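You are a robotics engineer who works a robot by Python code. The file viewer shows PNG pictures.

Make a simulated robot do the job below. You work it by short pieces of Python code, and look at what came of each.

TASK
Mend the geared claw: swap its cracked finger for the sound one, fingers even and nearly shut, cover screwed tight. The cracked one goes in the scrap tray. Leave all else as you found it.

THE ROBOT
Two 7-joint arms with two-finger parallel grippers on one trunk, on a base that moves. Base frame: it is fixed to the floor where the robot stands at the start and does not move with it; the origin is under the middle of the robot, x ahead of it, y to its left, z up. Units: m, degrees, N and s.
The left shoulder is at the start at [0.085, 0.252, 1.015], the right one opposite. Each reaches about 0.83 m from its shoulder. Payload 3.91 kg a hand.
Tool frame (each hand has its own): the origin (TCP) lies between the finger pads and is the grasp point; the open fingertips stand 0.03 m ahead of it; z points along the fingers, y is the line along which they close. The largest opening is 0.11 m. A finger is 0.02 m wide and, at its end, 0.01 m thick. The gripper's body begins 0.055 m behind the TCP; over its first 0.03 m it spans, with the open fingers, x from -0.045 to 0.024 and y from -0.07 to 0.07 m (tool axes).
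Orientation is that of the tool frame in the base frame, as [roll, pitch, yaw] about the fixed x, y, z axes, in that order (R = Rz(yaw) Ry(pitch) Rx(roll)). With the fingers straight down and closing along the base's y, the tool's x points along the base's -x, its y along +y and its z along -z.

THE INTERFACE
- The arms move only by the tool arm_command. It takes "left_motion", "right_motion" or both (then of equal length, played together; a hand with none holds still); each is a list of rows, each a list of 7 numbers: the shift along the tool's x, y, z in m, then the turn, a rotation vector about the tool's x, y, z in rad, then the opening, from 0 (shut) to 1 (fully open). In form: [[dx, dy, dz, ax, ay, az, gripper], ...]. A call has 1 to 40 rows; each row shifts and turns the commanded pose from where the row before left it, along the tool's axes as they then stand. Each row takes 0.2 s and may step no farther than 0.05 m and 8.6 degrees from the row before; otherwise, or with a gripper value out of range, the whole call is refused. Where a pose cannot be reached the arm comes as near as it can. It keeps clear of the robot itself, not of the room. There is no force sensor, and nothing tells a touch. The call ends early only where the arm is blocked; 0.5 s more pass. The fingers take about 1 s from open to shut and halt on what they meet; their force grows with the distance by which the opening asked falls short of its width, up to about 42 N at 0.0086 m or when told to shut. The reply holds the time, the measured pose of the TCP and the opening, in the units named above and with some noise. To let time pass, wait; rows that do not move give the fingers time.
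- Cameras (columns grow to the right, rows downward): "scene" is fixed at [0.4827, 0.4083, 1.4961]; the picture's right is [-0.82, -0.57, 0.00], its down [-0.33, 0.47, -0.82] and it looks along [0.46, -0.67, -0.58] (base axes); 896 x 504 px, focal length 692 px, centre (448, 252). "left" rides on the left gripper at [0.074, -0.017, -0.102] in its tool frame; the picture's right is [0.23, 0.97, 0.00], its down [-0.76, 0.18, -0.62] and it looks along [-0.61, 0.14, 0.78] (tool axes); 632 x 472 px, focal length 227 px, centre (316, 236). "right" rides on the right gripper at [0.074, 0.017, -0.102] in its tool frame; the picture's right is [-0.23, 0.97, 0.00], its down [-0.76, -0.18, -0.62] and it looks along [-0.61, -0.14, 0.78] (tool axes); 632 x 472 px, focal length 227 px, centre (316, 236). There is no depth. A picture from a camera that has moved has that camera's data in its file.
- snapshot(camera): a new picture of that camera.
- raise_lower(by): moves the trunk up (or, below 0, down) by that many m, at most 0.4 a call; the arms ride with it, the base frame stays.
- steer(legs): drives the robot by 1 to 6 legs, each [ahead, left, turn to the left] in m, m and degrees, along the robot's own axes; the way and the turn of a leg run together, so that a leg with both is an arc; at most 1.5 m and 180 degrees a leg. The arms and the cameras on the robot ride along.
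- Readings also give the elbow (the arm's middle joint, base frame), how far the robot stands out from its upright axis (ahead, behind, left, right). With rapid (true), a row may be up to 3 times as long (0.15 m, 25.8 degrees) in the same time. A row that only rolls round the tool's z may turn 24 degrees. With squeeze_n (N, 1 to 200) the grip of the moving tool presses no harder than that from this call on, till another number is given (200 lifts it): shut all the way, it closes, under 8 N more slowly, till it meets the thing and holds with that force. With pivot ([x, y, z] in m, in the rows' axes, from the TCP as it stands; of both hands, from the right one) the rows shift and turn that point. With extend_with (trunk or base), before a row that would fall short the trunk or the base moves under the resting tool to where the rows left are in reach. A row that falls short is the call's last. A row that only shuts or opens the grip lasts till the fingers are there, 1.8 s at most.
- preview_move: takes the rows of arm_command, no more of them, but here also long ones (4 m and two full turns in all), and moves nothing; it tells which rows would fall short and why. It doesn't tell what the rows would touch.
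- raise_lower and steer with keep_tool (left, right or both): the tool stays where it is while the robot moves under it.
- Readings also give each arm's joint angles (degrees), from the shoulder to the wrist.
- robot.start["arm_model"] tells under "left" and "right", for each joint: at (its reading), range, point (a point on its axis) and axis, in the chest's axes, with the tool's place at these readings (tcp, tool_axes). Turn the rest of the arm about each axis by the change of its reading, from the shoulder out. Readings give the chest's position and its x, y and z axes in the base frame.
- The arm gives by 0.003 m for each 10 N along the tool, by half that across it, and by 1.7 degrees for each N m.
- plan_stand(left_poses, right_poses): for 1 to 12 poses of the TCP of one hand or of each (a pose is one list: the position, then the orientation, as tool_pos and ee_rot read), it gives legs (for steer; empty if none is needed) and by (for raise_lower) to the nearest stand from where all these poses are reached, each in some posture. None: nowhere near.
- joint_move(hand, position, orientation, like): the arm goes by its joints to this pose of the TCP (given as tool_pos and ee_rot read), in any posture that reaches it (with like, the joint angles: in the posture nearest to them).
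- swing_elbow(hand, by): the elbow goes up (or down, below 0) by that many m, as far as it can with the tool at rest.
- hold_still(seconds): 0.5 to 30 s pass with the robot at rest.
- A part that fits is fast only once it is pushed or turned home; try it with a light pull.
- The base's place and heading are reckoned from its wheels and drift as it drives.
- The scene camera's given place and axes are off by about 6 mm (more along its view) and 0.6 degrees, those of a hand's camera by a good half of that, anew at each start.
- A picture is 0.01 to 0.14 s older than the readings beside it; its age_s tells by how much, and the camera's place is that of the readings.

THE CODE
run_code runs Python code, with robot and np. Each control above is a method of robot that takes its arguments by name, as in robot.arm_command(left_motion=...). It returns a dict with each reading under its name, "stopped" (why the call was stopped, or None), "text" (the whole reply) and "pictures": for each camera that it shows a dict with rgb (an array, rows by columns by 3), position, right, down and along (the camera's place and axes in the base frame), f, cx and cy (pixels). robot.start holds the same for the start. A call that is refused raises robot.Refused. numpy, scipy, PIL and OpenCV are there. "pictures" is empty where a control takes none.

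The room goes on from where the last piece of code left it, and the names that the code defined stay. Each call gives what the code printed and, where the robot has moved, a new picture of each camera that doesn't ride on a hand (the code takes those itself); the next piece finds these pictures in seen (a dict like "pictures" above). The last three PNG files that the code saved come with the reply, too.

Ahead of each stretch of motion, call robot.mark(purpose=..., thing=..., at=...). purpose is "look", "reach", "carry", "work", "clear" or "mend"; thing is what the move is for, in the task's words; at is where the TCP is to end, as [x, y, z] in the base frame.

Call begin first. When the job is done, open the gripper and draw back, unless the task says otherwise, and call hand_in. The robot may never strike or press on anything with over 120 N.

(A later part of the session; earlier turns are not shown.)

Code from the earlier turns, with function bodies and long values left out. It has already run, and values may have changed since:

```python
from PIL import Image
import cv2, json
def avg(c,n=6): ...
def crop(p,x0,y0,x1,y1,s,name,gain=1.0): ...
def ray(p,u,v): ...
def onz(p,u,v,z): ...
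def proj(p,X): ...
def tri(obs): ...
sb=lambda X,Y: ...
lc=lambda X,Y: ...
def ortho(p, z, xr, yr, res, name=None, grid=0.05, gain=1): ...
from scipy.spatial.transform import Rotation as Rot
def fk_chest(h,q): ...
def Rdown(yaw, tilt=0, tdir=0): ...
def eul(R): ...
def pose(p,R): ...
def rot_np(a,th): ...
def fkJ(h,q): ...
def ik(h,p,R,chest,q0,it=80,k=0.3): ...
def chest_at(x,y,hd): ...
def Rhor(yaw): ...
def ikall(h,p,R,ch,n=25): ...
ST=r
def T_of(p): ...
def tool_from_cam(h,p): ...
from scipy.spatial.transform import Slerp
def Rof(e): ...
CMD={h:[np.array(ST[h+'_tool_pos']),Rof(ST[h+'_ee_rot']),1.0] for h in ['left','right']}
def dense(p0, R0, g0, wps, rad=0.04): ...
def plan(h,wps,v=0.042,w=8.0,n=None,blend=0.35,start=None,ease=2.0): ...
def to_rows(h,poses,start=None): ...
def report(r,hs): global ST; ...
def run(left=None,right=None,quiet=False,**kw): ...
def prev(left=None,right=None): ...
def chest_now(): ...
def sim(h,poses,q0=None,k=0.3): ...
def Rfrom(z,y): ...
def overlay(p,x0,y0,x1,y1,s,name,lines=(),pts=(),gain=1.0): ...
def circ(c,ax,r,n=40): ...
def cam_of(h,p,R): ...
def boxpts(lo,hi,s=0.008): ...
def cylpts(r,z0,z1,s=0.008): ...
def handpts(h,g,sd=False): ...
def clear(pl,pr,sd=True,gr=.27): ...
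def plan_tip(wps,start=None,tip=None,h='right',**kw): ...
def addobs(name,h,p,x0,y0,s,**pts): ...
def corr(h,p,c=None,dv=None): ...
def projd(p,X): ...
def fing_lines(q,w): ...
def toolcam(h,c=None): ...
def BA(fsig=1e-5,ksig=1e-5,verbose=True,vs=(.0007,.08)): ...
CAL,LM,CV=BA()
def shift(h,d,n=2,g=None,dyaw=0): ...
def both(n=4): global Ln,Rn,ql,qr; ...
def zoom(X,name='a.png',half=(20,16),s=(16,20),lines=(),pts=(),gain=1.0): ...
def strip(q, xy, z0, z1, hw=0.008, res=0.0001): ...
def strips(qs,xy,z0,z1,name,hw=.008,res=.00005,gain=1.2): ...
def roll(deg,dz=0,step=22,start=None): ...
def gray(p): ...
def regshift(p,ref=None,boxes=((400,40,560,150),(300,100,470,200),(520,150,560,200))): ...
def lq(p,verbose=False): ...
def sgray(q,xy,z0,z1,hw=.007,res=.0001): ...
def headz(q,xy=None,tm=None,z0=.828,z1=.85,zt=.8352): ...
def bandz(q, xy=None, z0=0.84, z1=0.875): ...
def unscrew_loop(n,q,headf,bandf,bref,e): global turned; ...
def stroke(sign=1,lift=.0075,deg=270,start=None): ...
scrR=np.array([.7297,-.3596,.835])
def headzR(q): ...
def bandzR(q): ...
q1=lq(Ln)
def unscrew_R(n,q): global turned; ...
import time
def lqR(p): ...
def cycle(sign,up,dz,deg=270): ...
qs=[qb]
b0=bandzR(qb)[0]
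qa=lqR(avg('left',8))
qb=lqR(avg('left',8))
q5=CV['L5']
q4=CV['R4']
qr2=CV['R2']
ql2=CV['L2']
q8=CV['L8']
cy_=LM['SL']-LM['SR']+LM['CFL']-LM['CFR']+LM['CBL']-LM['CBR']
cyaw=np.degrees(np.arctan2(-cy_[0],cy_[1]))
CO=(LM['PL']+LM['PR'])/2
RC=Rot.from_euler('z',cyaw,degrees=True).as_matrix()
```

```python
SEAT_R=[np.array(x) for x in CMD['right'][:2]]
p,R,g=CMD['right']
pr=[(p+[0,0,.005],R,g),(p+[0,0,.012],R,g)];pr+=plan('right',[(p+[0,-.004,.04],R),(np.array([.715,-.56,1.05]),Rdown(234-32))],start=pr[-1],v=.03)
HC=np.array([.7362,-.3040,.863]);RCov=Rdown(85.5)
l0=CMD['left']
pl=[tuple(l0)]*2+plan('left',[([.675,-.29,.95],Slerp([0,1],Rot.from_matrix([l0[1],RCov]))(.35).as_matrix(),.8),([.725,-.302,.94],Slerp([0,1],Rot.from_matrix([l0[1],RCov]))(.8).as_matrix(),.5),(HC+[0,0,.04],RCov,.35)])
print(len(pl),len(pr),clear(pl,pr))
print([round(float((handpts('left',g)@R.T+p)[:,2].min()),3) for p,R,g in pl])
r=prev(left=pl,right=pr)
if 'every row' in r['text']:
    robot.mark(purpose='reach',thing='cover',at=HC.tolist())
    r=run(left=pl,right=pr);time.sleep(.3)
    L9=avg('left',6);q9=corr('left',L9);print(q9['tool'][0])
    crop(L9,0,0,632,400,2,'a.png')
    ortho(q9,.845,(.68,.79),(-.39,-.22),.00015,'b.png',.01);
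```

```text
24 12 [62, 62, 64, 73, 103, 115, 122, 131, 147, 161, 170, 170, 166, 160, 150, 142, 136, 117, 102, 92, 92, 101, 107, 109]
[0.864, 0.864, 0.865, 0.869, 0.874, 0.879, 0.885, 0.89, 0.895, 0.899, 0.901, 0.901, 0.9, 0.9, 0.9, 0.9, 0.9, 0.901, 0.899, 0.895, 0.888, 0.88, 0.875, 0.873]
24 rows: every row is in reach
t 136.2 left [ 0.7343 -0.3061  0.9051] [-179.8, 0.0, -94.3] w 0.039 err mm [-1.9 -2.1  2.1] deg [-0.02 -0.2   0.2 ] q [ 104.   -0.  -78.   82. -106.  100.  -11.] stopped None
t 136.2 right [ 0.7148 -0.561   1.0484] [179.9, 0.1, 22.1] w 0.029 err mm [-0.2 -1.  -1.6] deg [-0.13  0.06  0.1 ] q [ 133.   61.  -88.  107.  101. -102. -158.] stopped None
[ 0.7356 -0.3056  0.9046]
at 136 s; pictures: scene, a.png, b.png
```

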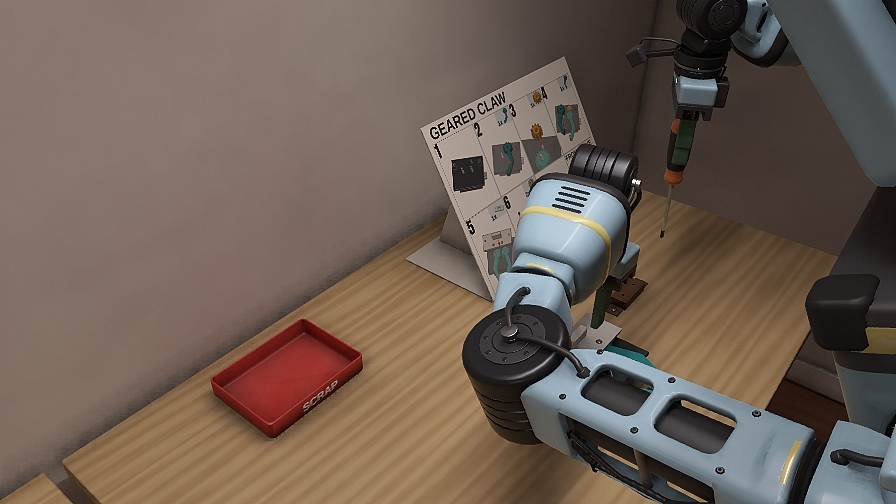

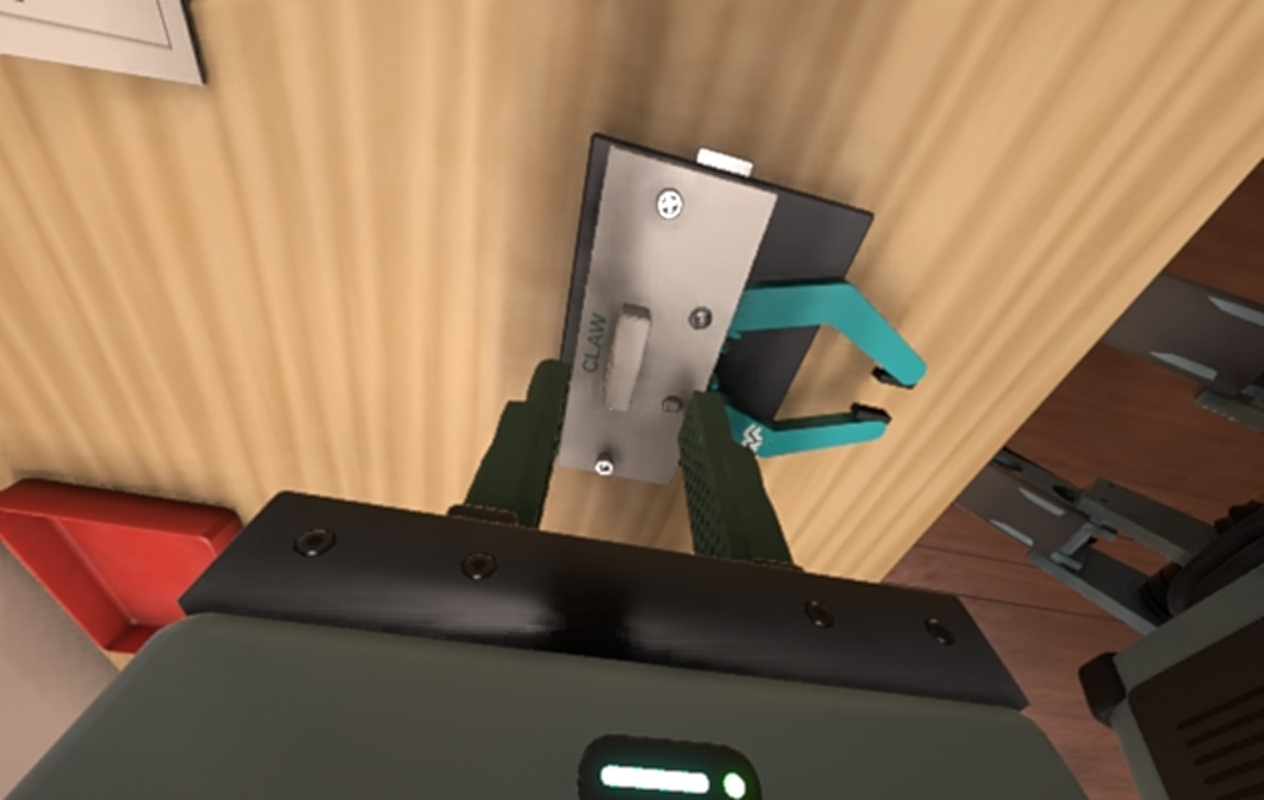

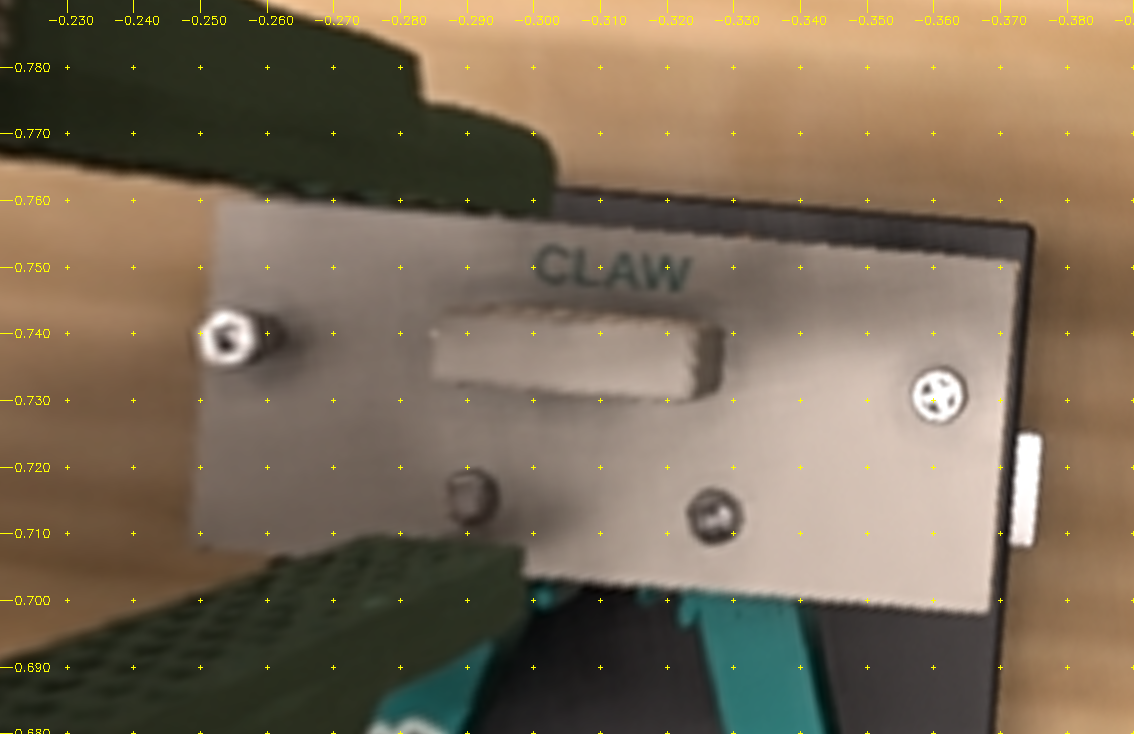

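```python
p,R,g=CMD['left'];P=p+np.array([.0017,.001,-.0412])
pl=plan('left',[(P,R,.27)],v=.02);pl+=[(P,R,0.)]
r=run(left=pl);time.sleep(.2)
L10=avg('left',6);q10=corr('left',L10);print(q10['tool'][0])
COV_CMD=[P.copy(),R.copy()]
robot.mark(purpose='carry',thing='cover',at=[.78,-.12,.82])
r=run(left=shift('left',[0,0,.005],2));time.sleep(.3)
L11=avg('left',6);q11=corr('left',L11);print(q11['tool'][0])
crop(L10,240,40,500,300,4,'a.png');crop(L11,240,40,500,300,4,'b.png')
```

```text
t 137.9 left [ 0.7366 -0.3042  0.8646] [-179.7, 0.0, -94.3] w 0.011 err mm [-1.3 -1.2  2.8] deg [-0.02 -0.3   0.2 ] q [ 101.    0.  -80.   81. -108.   96.  -12.] stopped None
[ 0.737  -0.3054  0.8647]
t 138.6 left [ 0.7369 -0.304   0.8695] [-179.7, 0.0, -94.3] w 0.011 err mm [-1.  -1.   2.7] deg [-0.02 -0.3   0.2 ] q [ 102.    0.  -80.   81. -108.   97.  -12.] stopped None
[ 0.7367 -0.3052  0.8674]
at 139 s; pictures: scene, a.png, b.png
```

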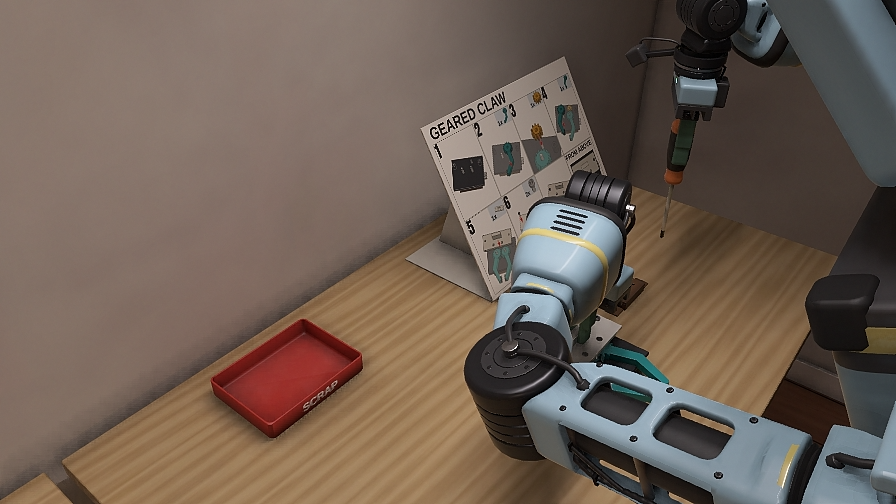

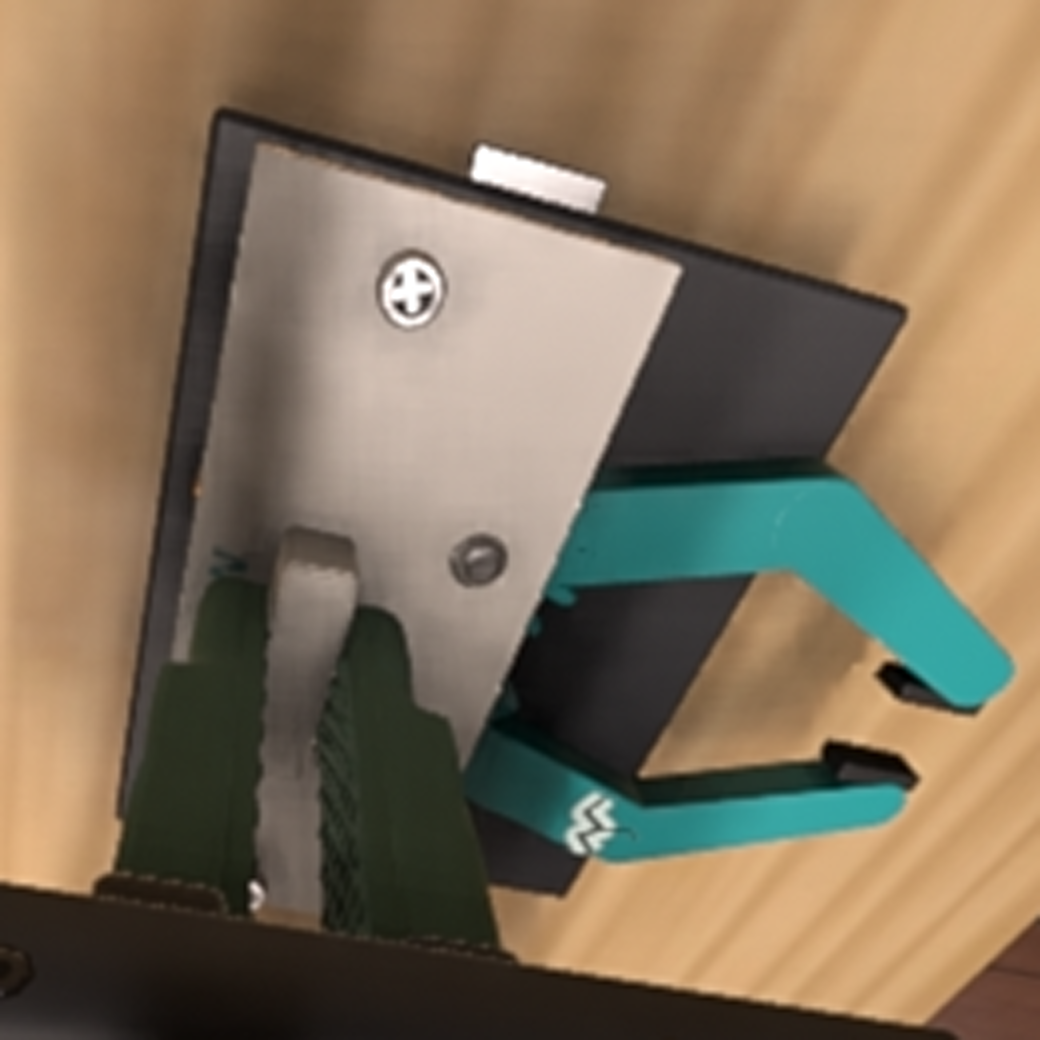

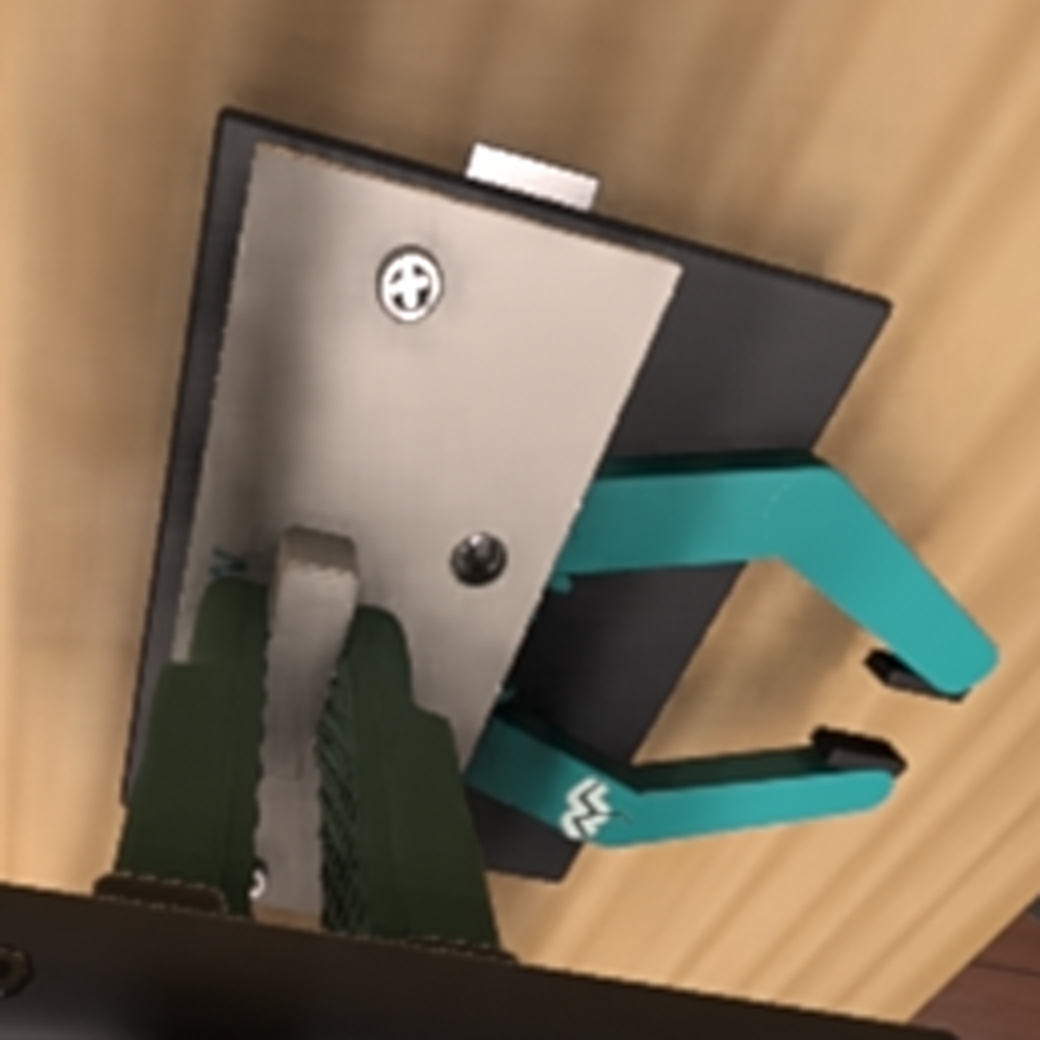

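```python
p,R,g=CMD['left'];P0=COV_CMD[0]
COV_PARK=np.array([.775,-.125,P0[2]-.046])
pl=plan('left',[(P0+[0,0,.03],R),(np.array([.770,-.15,P0[2]+.03]),R),(COV_PARK+[0,0,.02],R)],v=.022,blend=.45)
pl+=[(COV_PARK+[0,0,z],R,0.) for z in (.014,.009,.006,.004,.002,0)]
print([x[0].round(3).tolist() for x in pl]);prev(left=pl)
robot.mark(purpose='carry',thing='cover',at=COV_PARK.tolist())
r=run(left=pl);time.sleep(.3)
L12=avg('left',6);q12=corr('left',L12);print(q12['tool'][0])
crop(L12,0,0,632,400,2,'a.png');crop(L12,240,40,500,300,4,'b.png')
```

```text
[[0.738, -0.303, 0.872], [0.738, -0.302, 0.886], [0.741, -0.288, 0.892], [0.745, -0.268, 0.892], [0.749, -0.248, 0.892], [0.754, -0.228, 0.892], [0.758, -0.209, 0.892], [0.762, -0.189, 0.892], [0.766, -0.169, 0.891], [0.769, -0.153, 0.885], [0.772, -0.142, 0.872], [0.773, -0.133, 0.854], [0.775, -0.127, 0.84], [0.775, -0.125, 0.836], [0.775, -0.125, 0.83], [0.775, -0.125, 0.825], [0.775, -0.125, 0.822], [0.775, -0.125, 0.82], [0.775, -0.125, 0.818], [0.775, -0.125, 0.816]]
20 rows: every row is in reach
t 142.9 left [ 0.7742 -0.1259  0.8188] [-179.7, 0.0, -94.3] w 0.011 err mm [-0.8 -0.9  3. ] deg [-0.02 -0.3   0.2 ] q [  96.   28.  -80.   96. -110.   92.  -24.] stopped None
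[ 0.7755 -0.1272  0.8187]
at 143 s; pictures: scene, a.png, b.png
```

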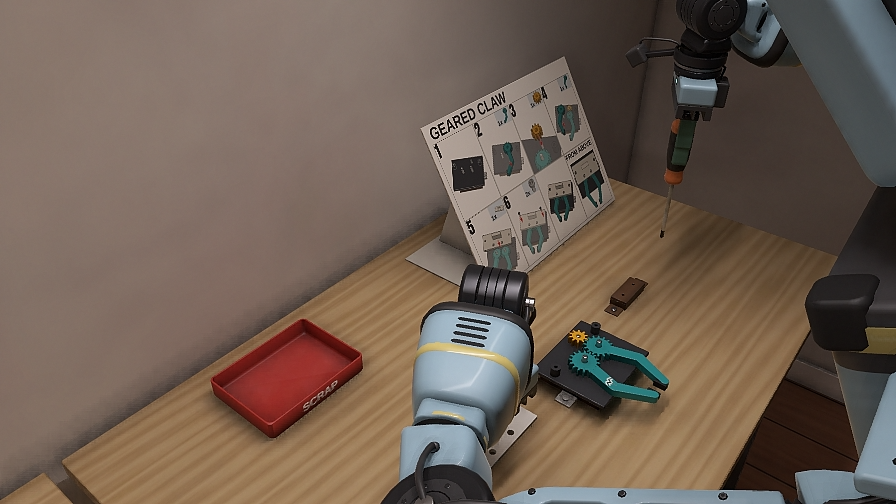

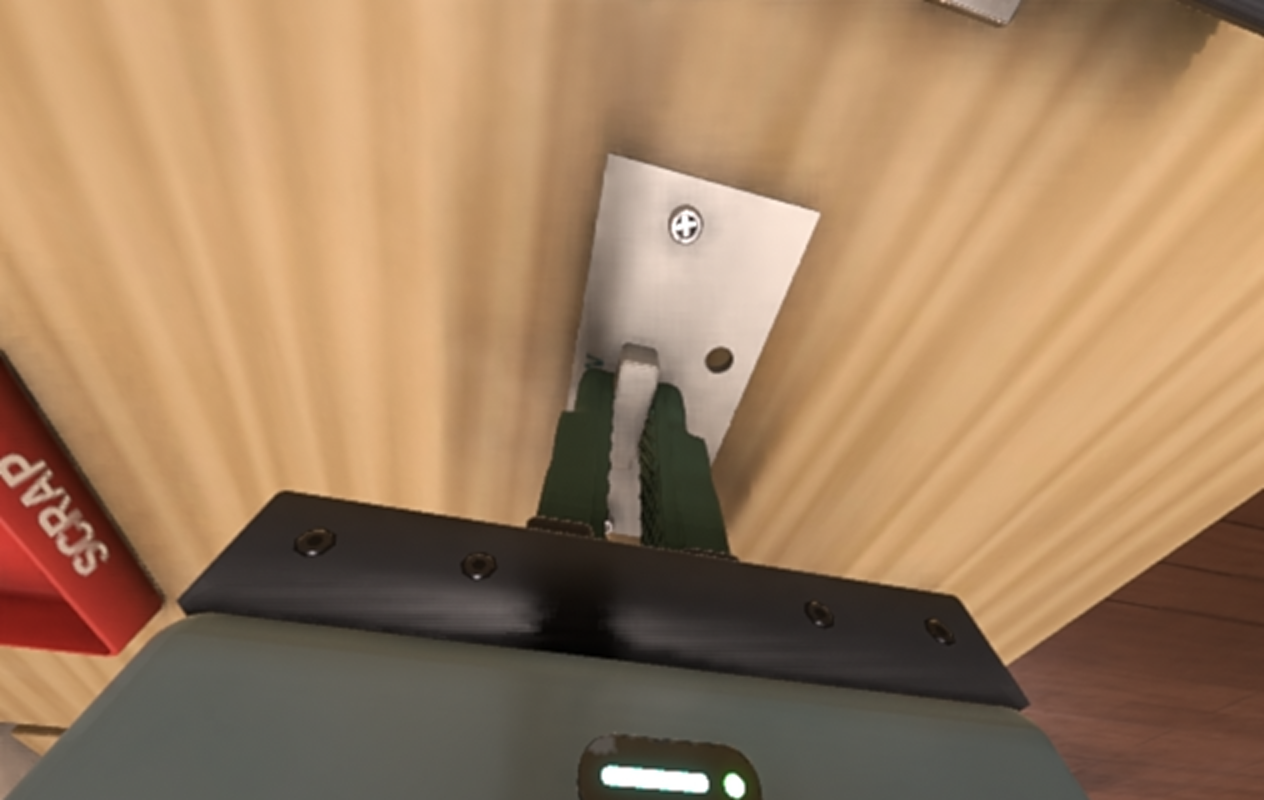

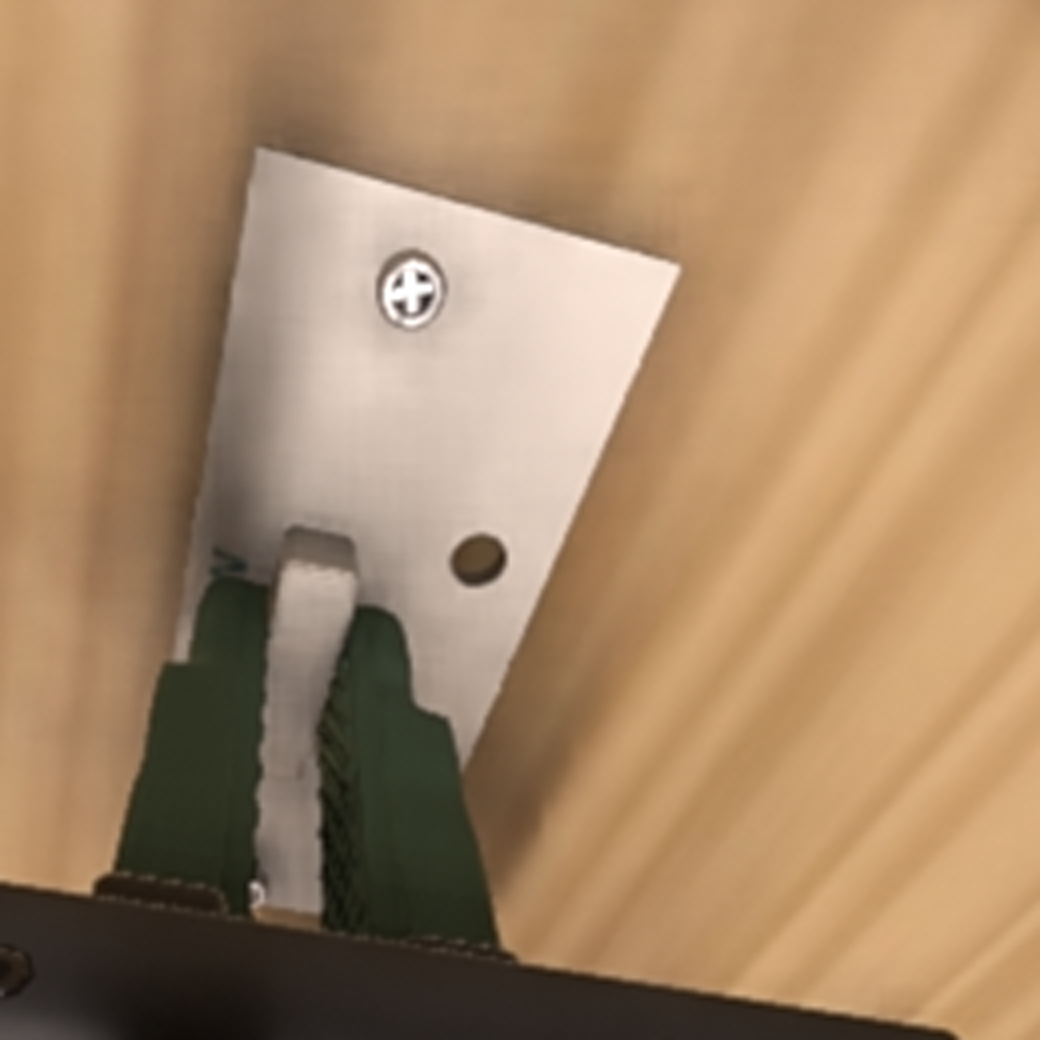

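```python
S2=avg('scene',6);crop(S2,530,310,680,415,8,'c.png',1.4)
PLw=LM['PL'].copy();ELB=np.array([.6578,-.2613,0])
fd=ELB-PLw*[1,1,0];fd/=np.linalg.norm(fd);fyaw=np.degrees(np.arctan2(fd[1],fd[0]));print(fyaw)
GP=PLw*[1,1,0]+fd*.040   # grasp point on the first limb
RF=Rdown(fyaw)
p,R,g=CMD['left']
pl=[(p,R,.3)]+plan('left',[(p+[0,0,.045],Rdown(90),.35),(np.array([GP[0]+.01,GP[1]+.03,.90]),Rdown(fyaw-12),.38),(np.array([GP[0]+.001,GP[1]+.001,.878]),RF,.38)],start=[p,R,.3],v=.03)
print([x[0].round(3).tolist() for x in pl],clear(pl,[CMD['right']]));prev(left=pl)
robot.mark(purpose='reach',thing='cracked finger',at=[GP[0],GP[1],.843])
r=run(left=pl);time.sleep(.3)
L13=avg('left',8);q13=corr('left',L13);print(q13['tool'][0])
crop(L13,0,0,632,400,2,'a.png')
ortho(q13,.8235,(.59,.77),(-.39,-.21),.00018,'b.png',.01);
```

```text
159.38750190851803
[[0.775, -0.125, 0.816], [0.775, -0.125, 0.823], [0.775, -0.125, 0.844], [0.77, -0.131, 0.862], [0.759, -0.145, 0.868], [0.747, -0.16, 0.873], [0.736, -0.174, 0.878], [0.724, -0.189, 0.883], [0.712, -0.203, 0.888], [0.701, -0.218, 0.893], [0.689, -0.232, 0.898], [0.681, -0.249, 0.892], [0.677, -0.262, 0.881], [0.676, -0.267, 0.878]] [309, 306, 296, 284, 270, 258, 248, 238, 223, 209, 195, 179, 167, 162]
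14 rows: every row is in reach
t 146.4 left [ 0.6744 -0.2675  0.8816] [179.9, 0.1, -20.5] w 0.0417 err mm [-1.2 -0.9  3.6] deg [-0.06  0.13  0.11] q [ 102.    8.  -81.  101. -105.   99.   74.] stopped None
[ 0.6745 -0.268   0.8807]
at 146 s; pictures: scene, c.png, a.png, b.png
```

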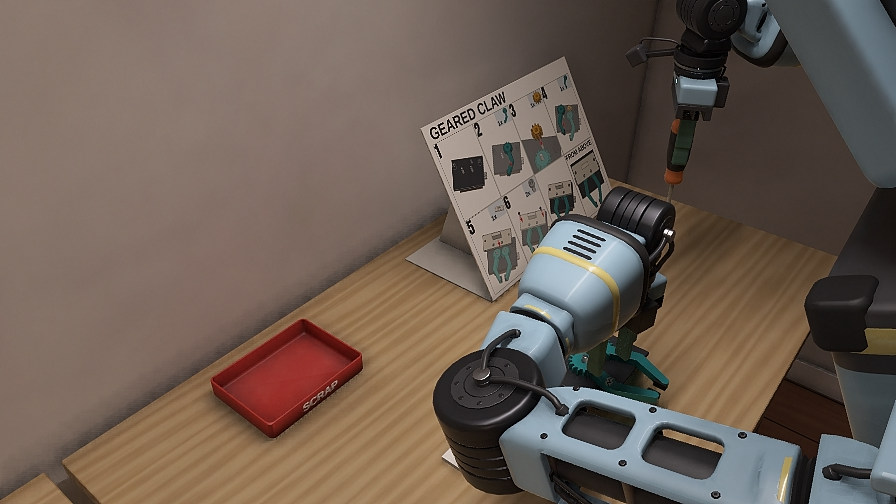

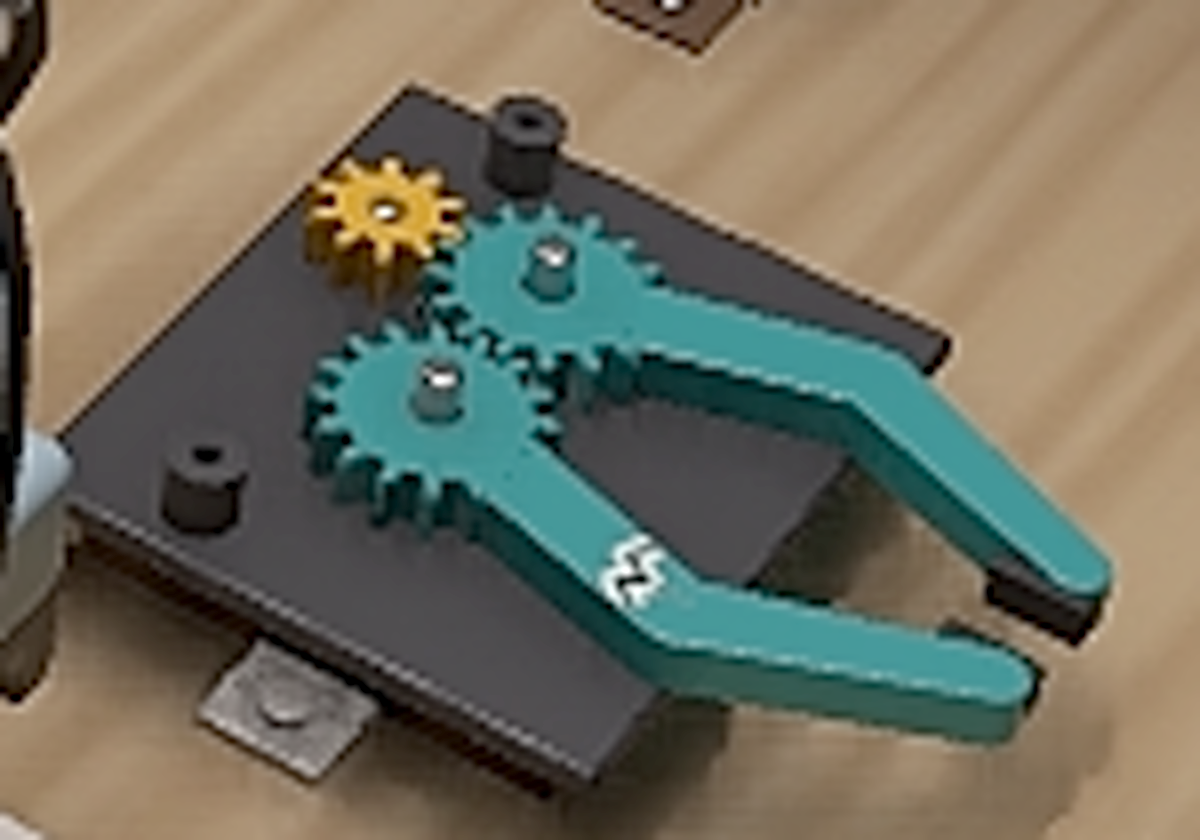

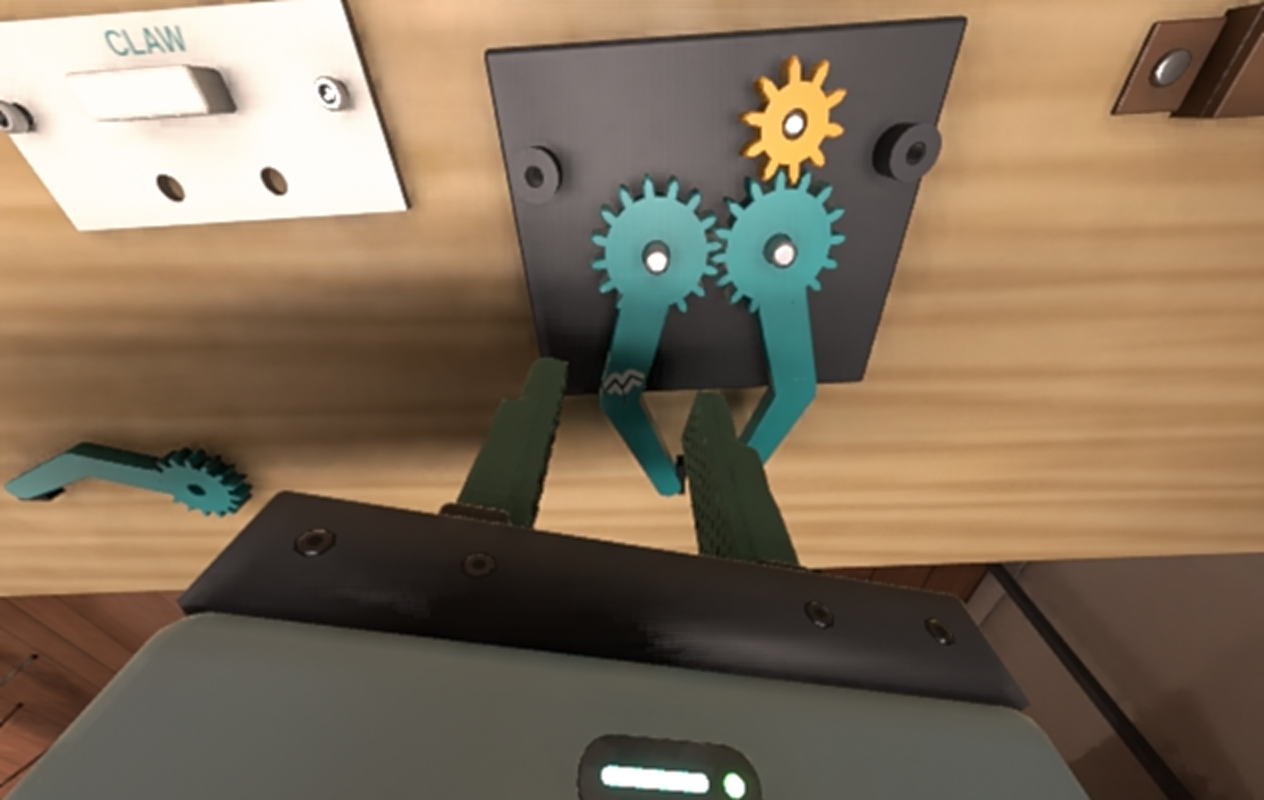

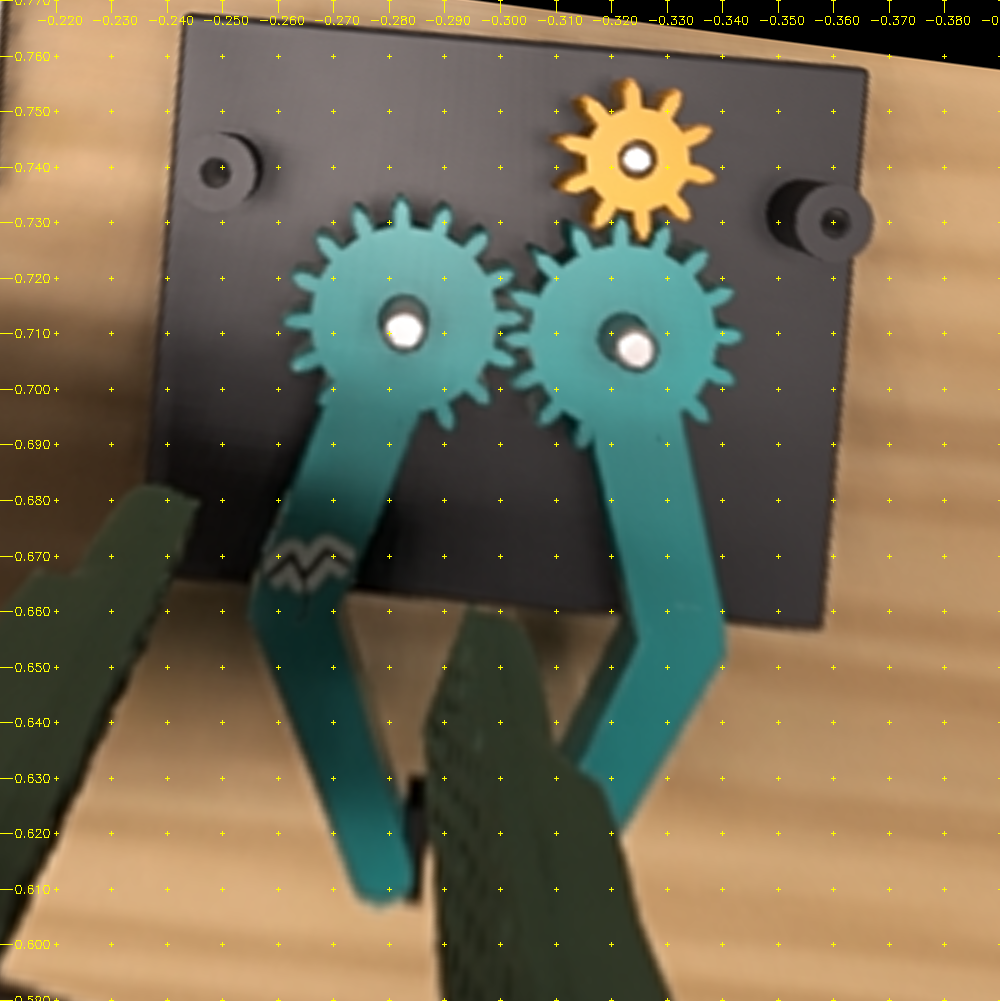

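```python
p,R,g=CMD['left'];P=p+np.array([0,-.0004,-.0388])
pl=plan('left',[(P,R,.27)],v=.02);pl+=[(P,R,0.)]
r=run(left=pl);time.sleep(.3)
L14=avg('left',8);q14=corr('left',L14);print(q14['tool'][0])
FIN_CMD=[P.copy(),R.copy()]
robot.mark(purpose='carry',thing='cracked finger',at=[1.04,-.05,.83])
r=run(left=[(P+[0,0,z],R,0.) for z in (.003,.008,.015,.022,.026)]);time.sleep(.3)
L15=avg('left',8);q15=corr('left',L15);print(q15['tool'][0])
crop(L14,230,30,490,290,4,'a.png');crop(L15,230,30,490,290,4,'b.png')
print('tray',[onz(CV['L2'],u/2,v/2,z).round(3) for u,v,z in [(668,467,.81),(643,543,.81),(757,564,.81),(793,490,.81)]])
print(tri([(CV['L5'],957/2,322/2),(CV['L2'],668/2,469/2)]),tri([(CV['L5'],975/2,382/2),(CV['L2'],643/2,543/2)]))
```

```text
t 148.0 left [ 0.6766 -0.2694  0.841 ] [179.9, 0.1, -20.6] w 0.0153 err mm [ 1.  -2.4  1.8] deg [-0.06  0.13  0.01] q [  99.    8.  -84.   99. -109.   96.   73.] stopped None
[ 0.677  -0.2691  0.8411]
t 149.3 left [ 0.6756 -0.2679  0.8672] [179.9, 0.1, -20.5] w 0.0153 err mm [-0.  -0.9  2. ] deg [-0.06  0.13  0.11] q [ 101.    8.  -82.  100. -106.   98.   73.] stopped None
[ 0.677  -0.2686  0.8671]
tray [array([ 0.968, -0.135,  0.81 ]), array([ 1.099, -0.141,  0.81 ]), array([1.117, 0.023, 0.81 ]), array([0.98 , 0.022, 0.81 ])]
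(array([ 0.9742, -0.131 ,  0.8099]), [0.0038, 0.0038]) (array([ 1.1005, -0.1406,  0.8094]), [0.0007, 0.0007])
at 149 s; pictures: scene, a.png, b.png
```

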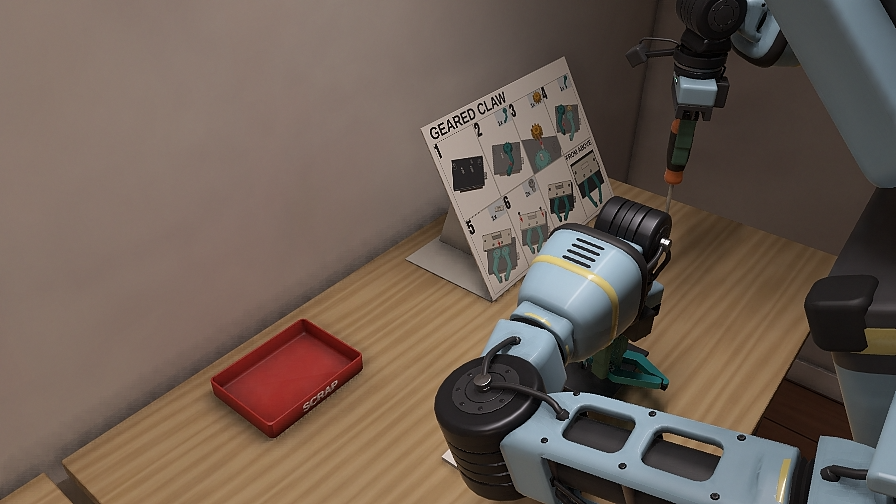

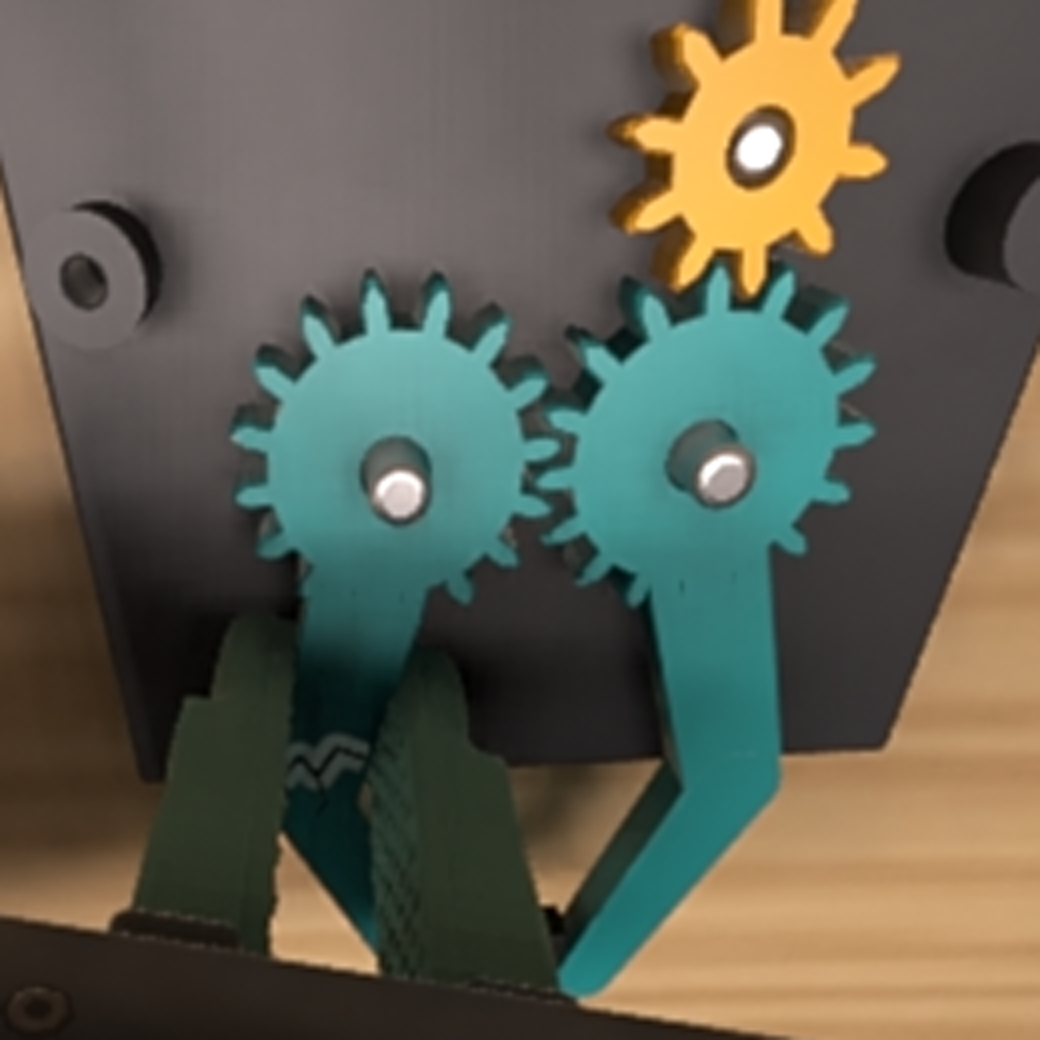

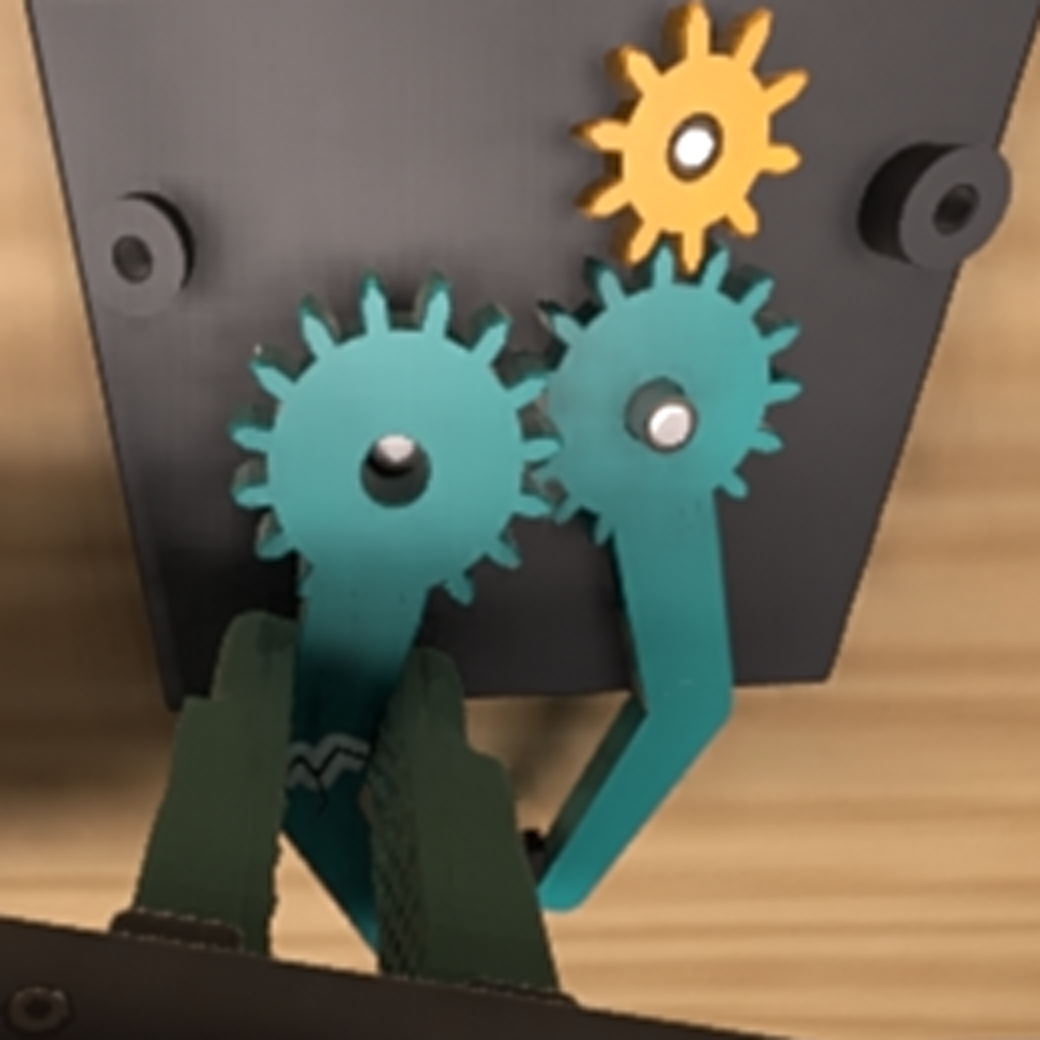

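```python
ortho(CV['L2'],.793,(.57,.69),(-.06,.12),.0002,'a.png',.02);
ortho(q13,.793,(.57,.69),(-.06,.12),.0002,'b.png',.02);
# held finger in tool frame
part=np.concatenate([circ([.040,0,z],[0,0,1],.0225) for z in (.019,.032)]+[circ([-.018,0,z],[0,0,1],.008) for z in (.019,.032)]+[circ([-.060,.031,z],[0,0,1],.009) for z in (.019,.032)])
for tl_,x in [(24,1.02),(28,1.02),(32,1.02)]:
    R=Rdown(68,tl_,-5);P=np.array([x,-.06,0])
    W=part@R.T;Hh=handpts('left',.28)@R.T
    P[2]=.786-min(W[:,2].min(),Hh[:,2].min())
    q,e,mg,el=ik('left',P,R,chest_now(),ST['left_joint angles'])
    Hw=Hh+P;print(tl_,P,q.round(0),round(e,4),'part',(W+P).min(0),(W+P).max(0),'hand below rim',Hw[Hw[:,2]<.815].min(0),Hw[Hw[:,2]<.815].max(0))
```

```text
24 [ 1.02   -0.06    0.8291] [ 108.   16.  -92.   46. -107.   59.  -74.] 0.0 part [ 0.9932 -0.1208  0.786 ] [1.0466 0.0155 0.8172] hand below rim [ 0.9975 -0.0797  0.7907] [ 1.0571 -0.0416  0.815 ]
28 [ 1.02   -0.06    0.8303] [ 107.   19.  -92.   51. -112.   56.  -68.] 0.0 part [ 0.9954 -0.121   0.786 ] [1.0482 0.0153 0.8197] hand below rim [ 0.9898 -0.0798  0.791 ] [ 1.0541 -0.0417  0.815 ]
32 [ 1.02   -0.06    0.8313] [ 107.   21.  -92.   56. -117.   53.  -63.] 0.0 part [ 0.9978 -0.1212  0.786 ] [1.0496 0.0152 0.8222] hand below rim [ 0.991  -0.0781  0.7914] [ 1.0495 -0.0418  0.8148]
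at 149 s; pictures: a.png, b.png
```

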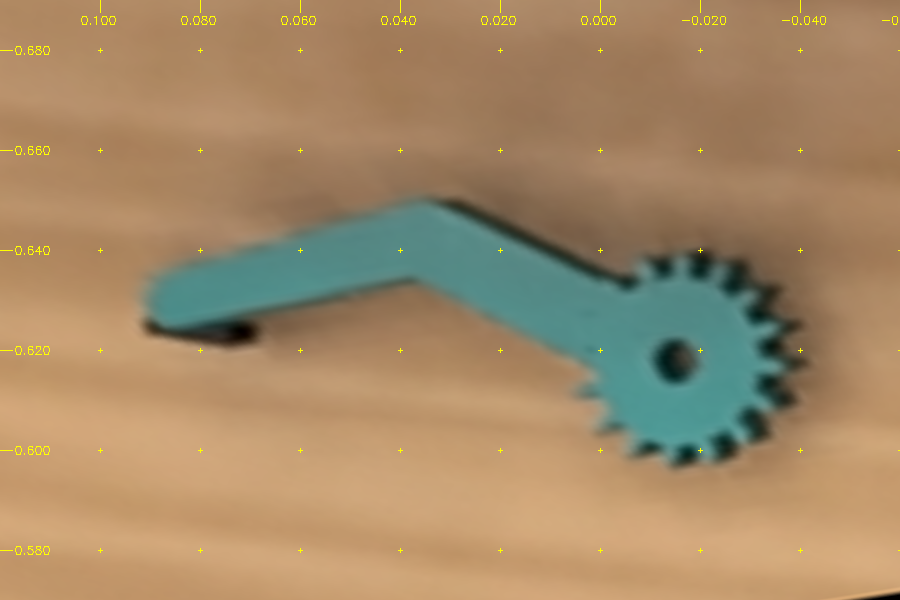

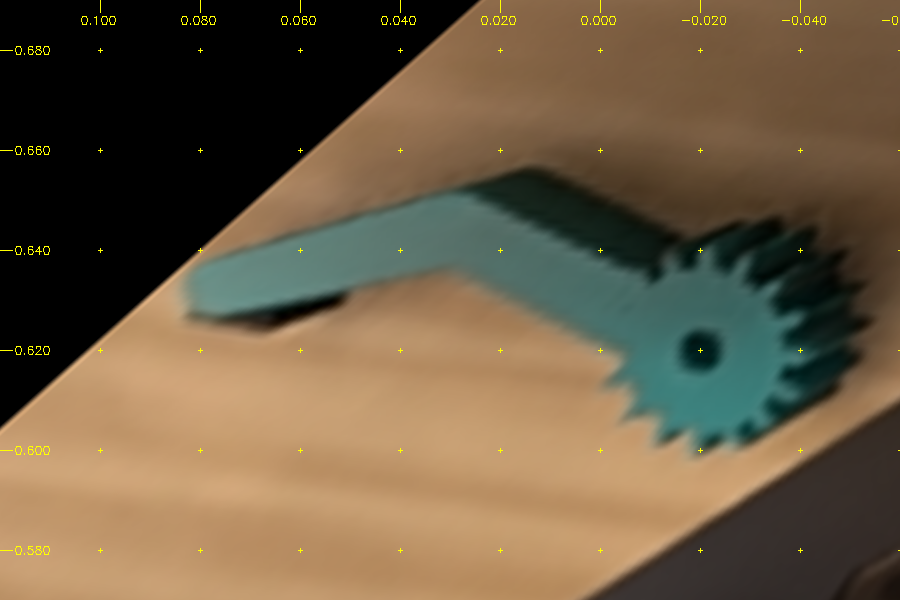

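```python
RT_=Rdown(68,22,-5);PT_=np.array([1.018,-.062,.8285])
p,R,g=CMD['left']
pl=plan('left',[(p+[.005,.003,.035],R),(np.array([.93,-.10,.915]),Rdown(85,16,-5)),(PT_+[-.003,0,.04],RT_)],v=.04)
print([x[0].round(3).tolist() for x in pl]);r=prev(left=pl+[(PT_,RT_,0.)])
if 'every row' in r['text']:
    r=run(left=pl);time.sleep(.3)
    L16=avg('left',4);q16=corr('left',L16);print(q16['tool'][0])
    crop(L16,0,0,632,400,2,'a.png')
    t,Rr=q16['tool'];W=part@Rr.T+t
    im=ortho(q16,.81,(.94,1.14),(-.17,.06),.00025,None,.02)
    for x in W: cv2.circle(im,(int((.06-x[1])/.00025),int((1.14-x[0])/.00025)),1,(255,255,255),-1)
    Image.fromarray(im).save('b.png')
```

```text
[[0.677, -0.266, 0.875], [0.684, -0.262, 0.899], [0.71, -0.245, 0.902], [0.736, -0.228, 0.903], [0.762, -0.21, 0.905], [0.788, -0.193, 0.907], [0.815, -0.176, 0.908], [0.841, -0.159, 0.91], [0.867, -0.141, 0.911], [0.893, -0.124, 0.913], [0.92, -0.107, 0.913], [0.95, -0.091, 0.904], [0.982, -0.077, 0.886], [1.007, -0.066, 0.873], [1.015, -0.062, 0.868]]
16 rows: every row is in reach
t 152.8 left [ 1.0135 -0.061   0.8717] [-158.9, 6.2, -110.7] w 0.0152 err mm [-1.5  1.   3.2] deg [-0.07  0.05  0.13] q [ 109.   18.  -86.   49. -109.   67.  -74.] stopped None
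[ 1.0145 -0.0617  0.87  ]
at 153 s; pictures: scene, a.png, b.png
```

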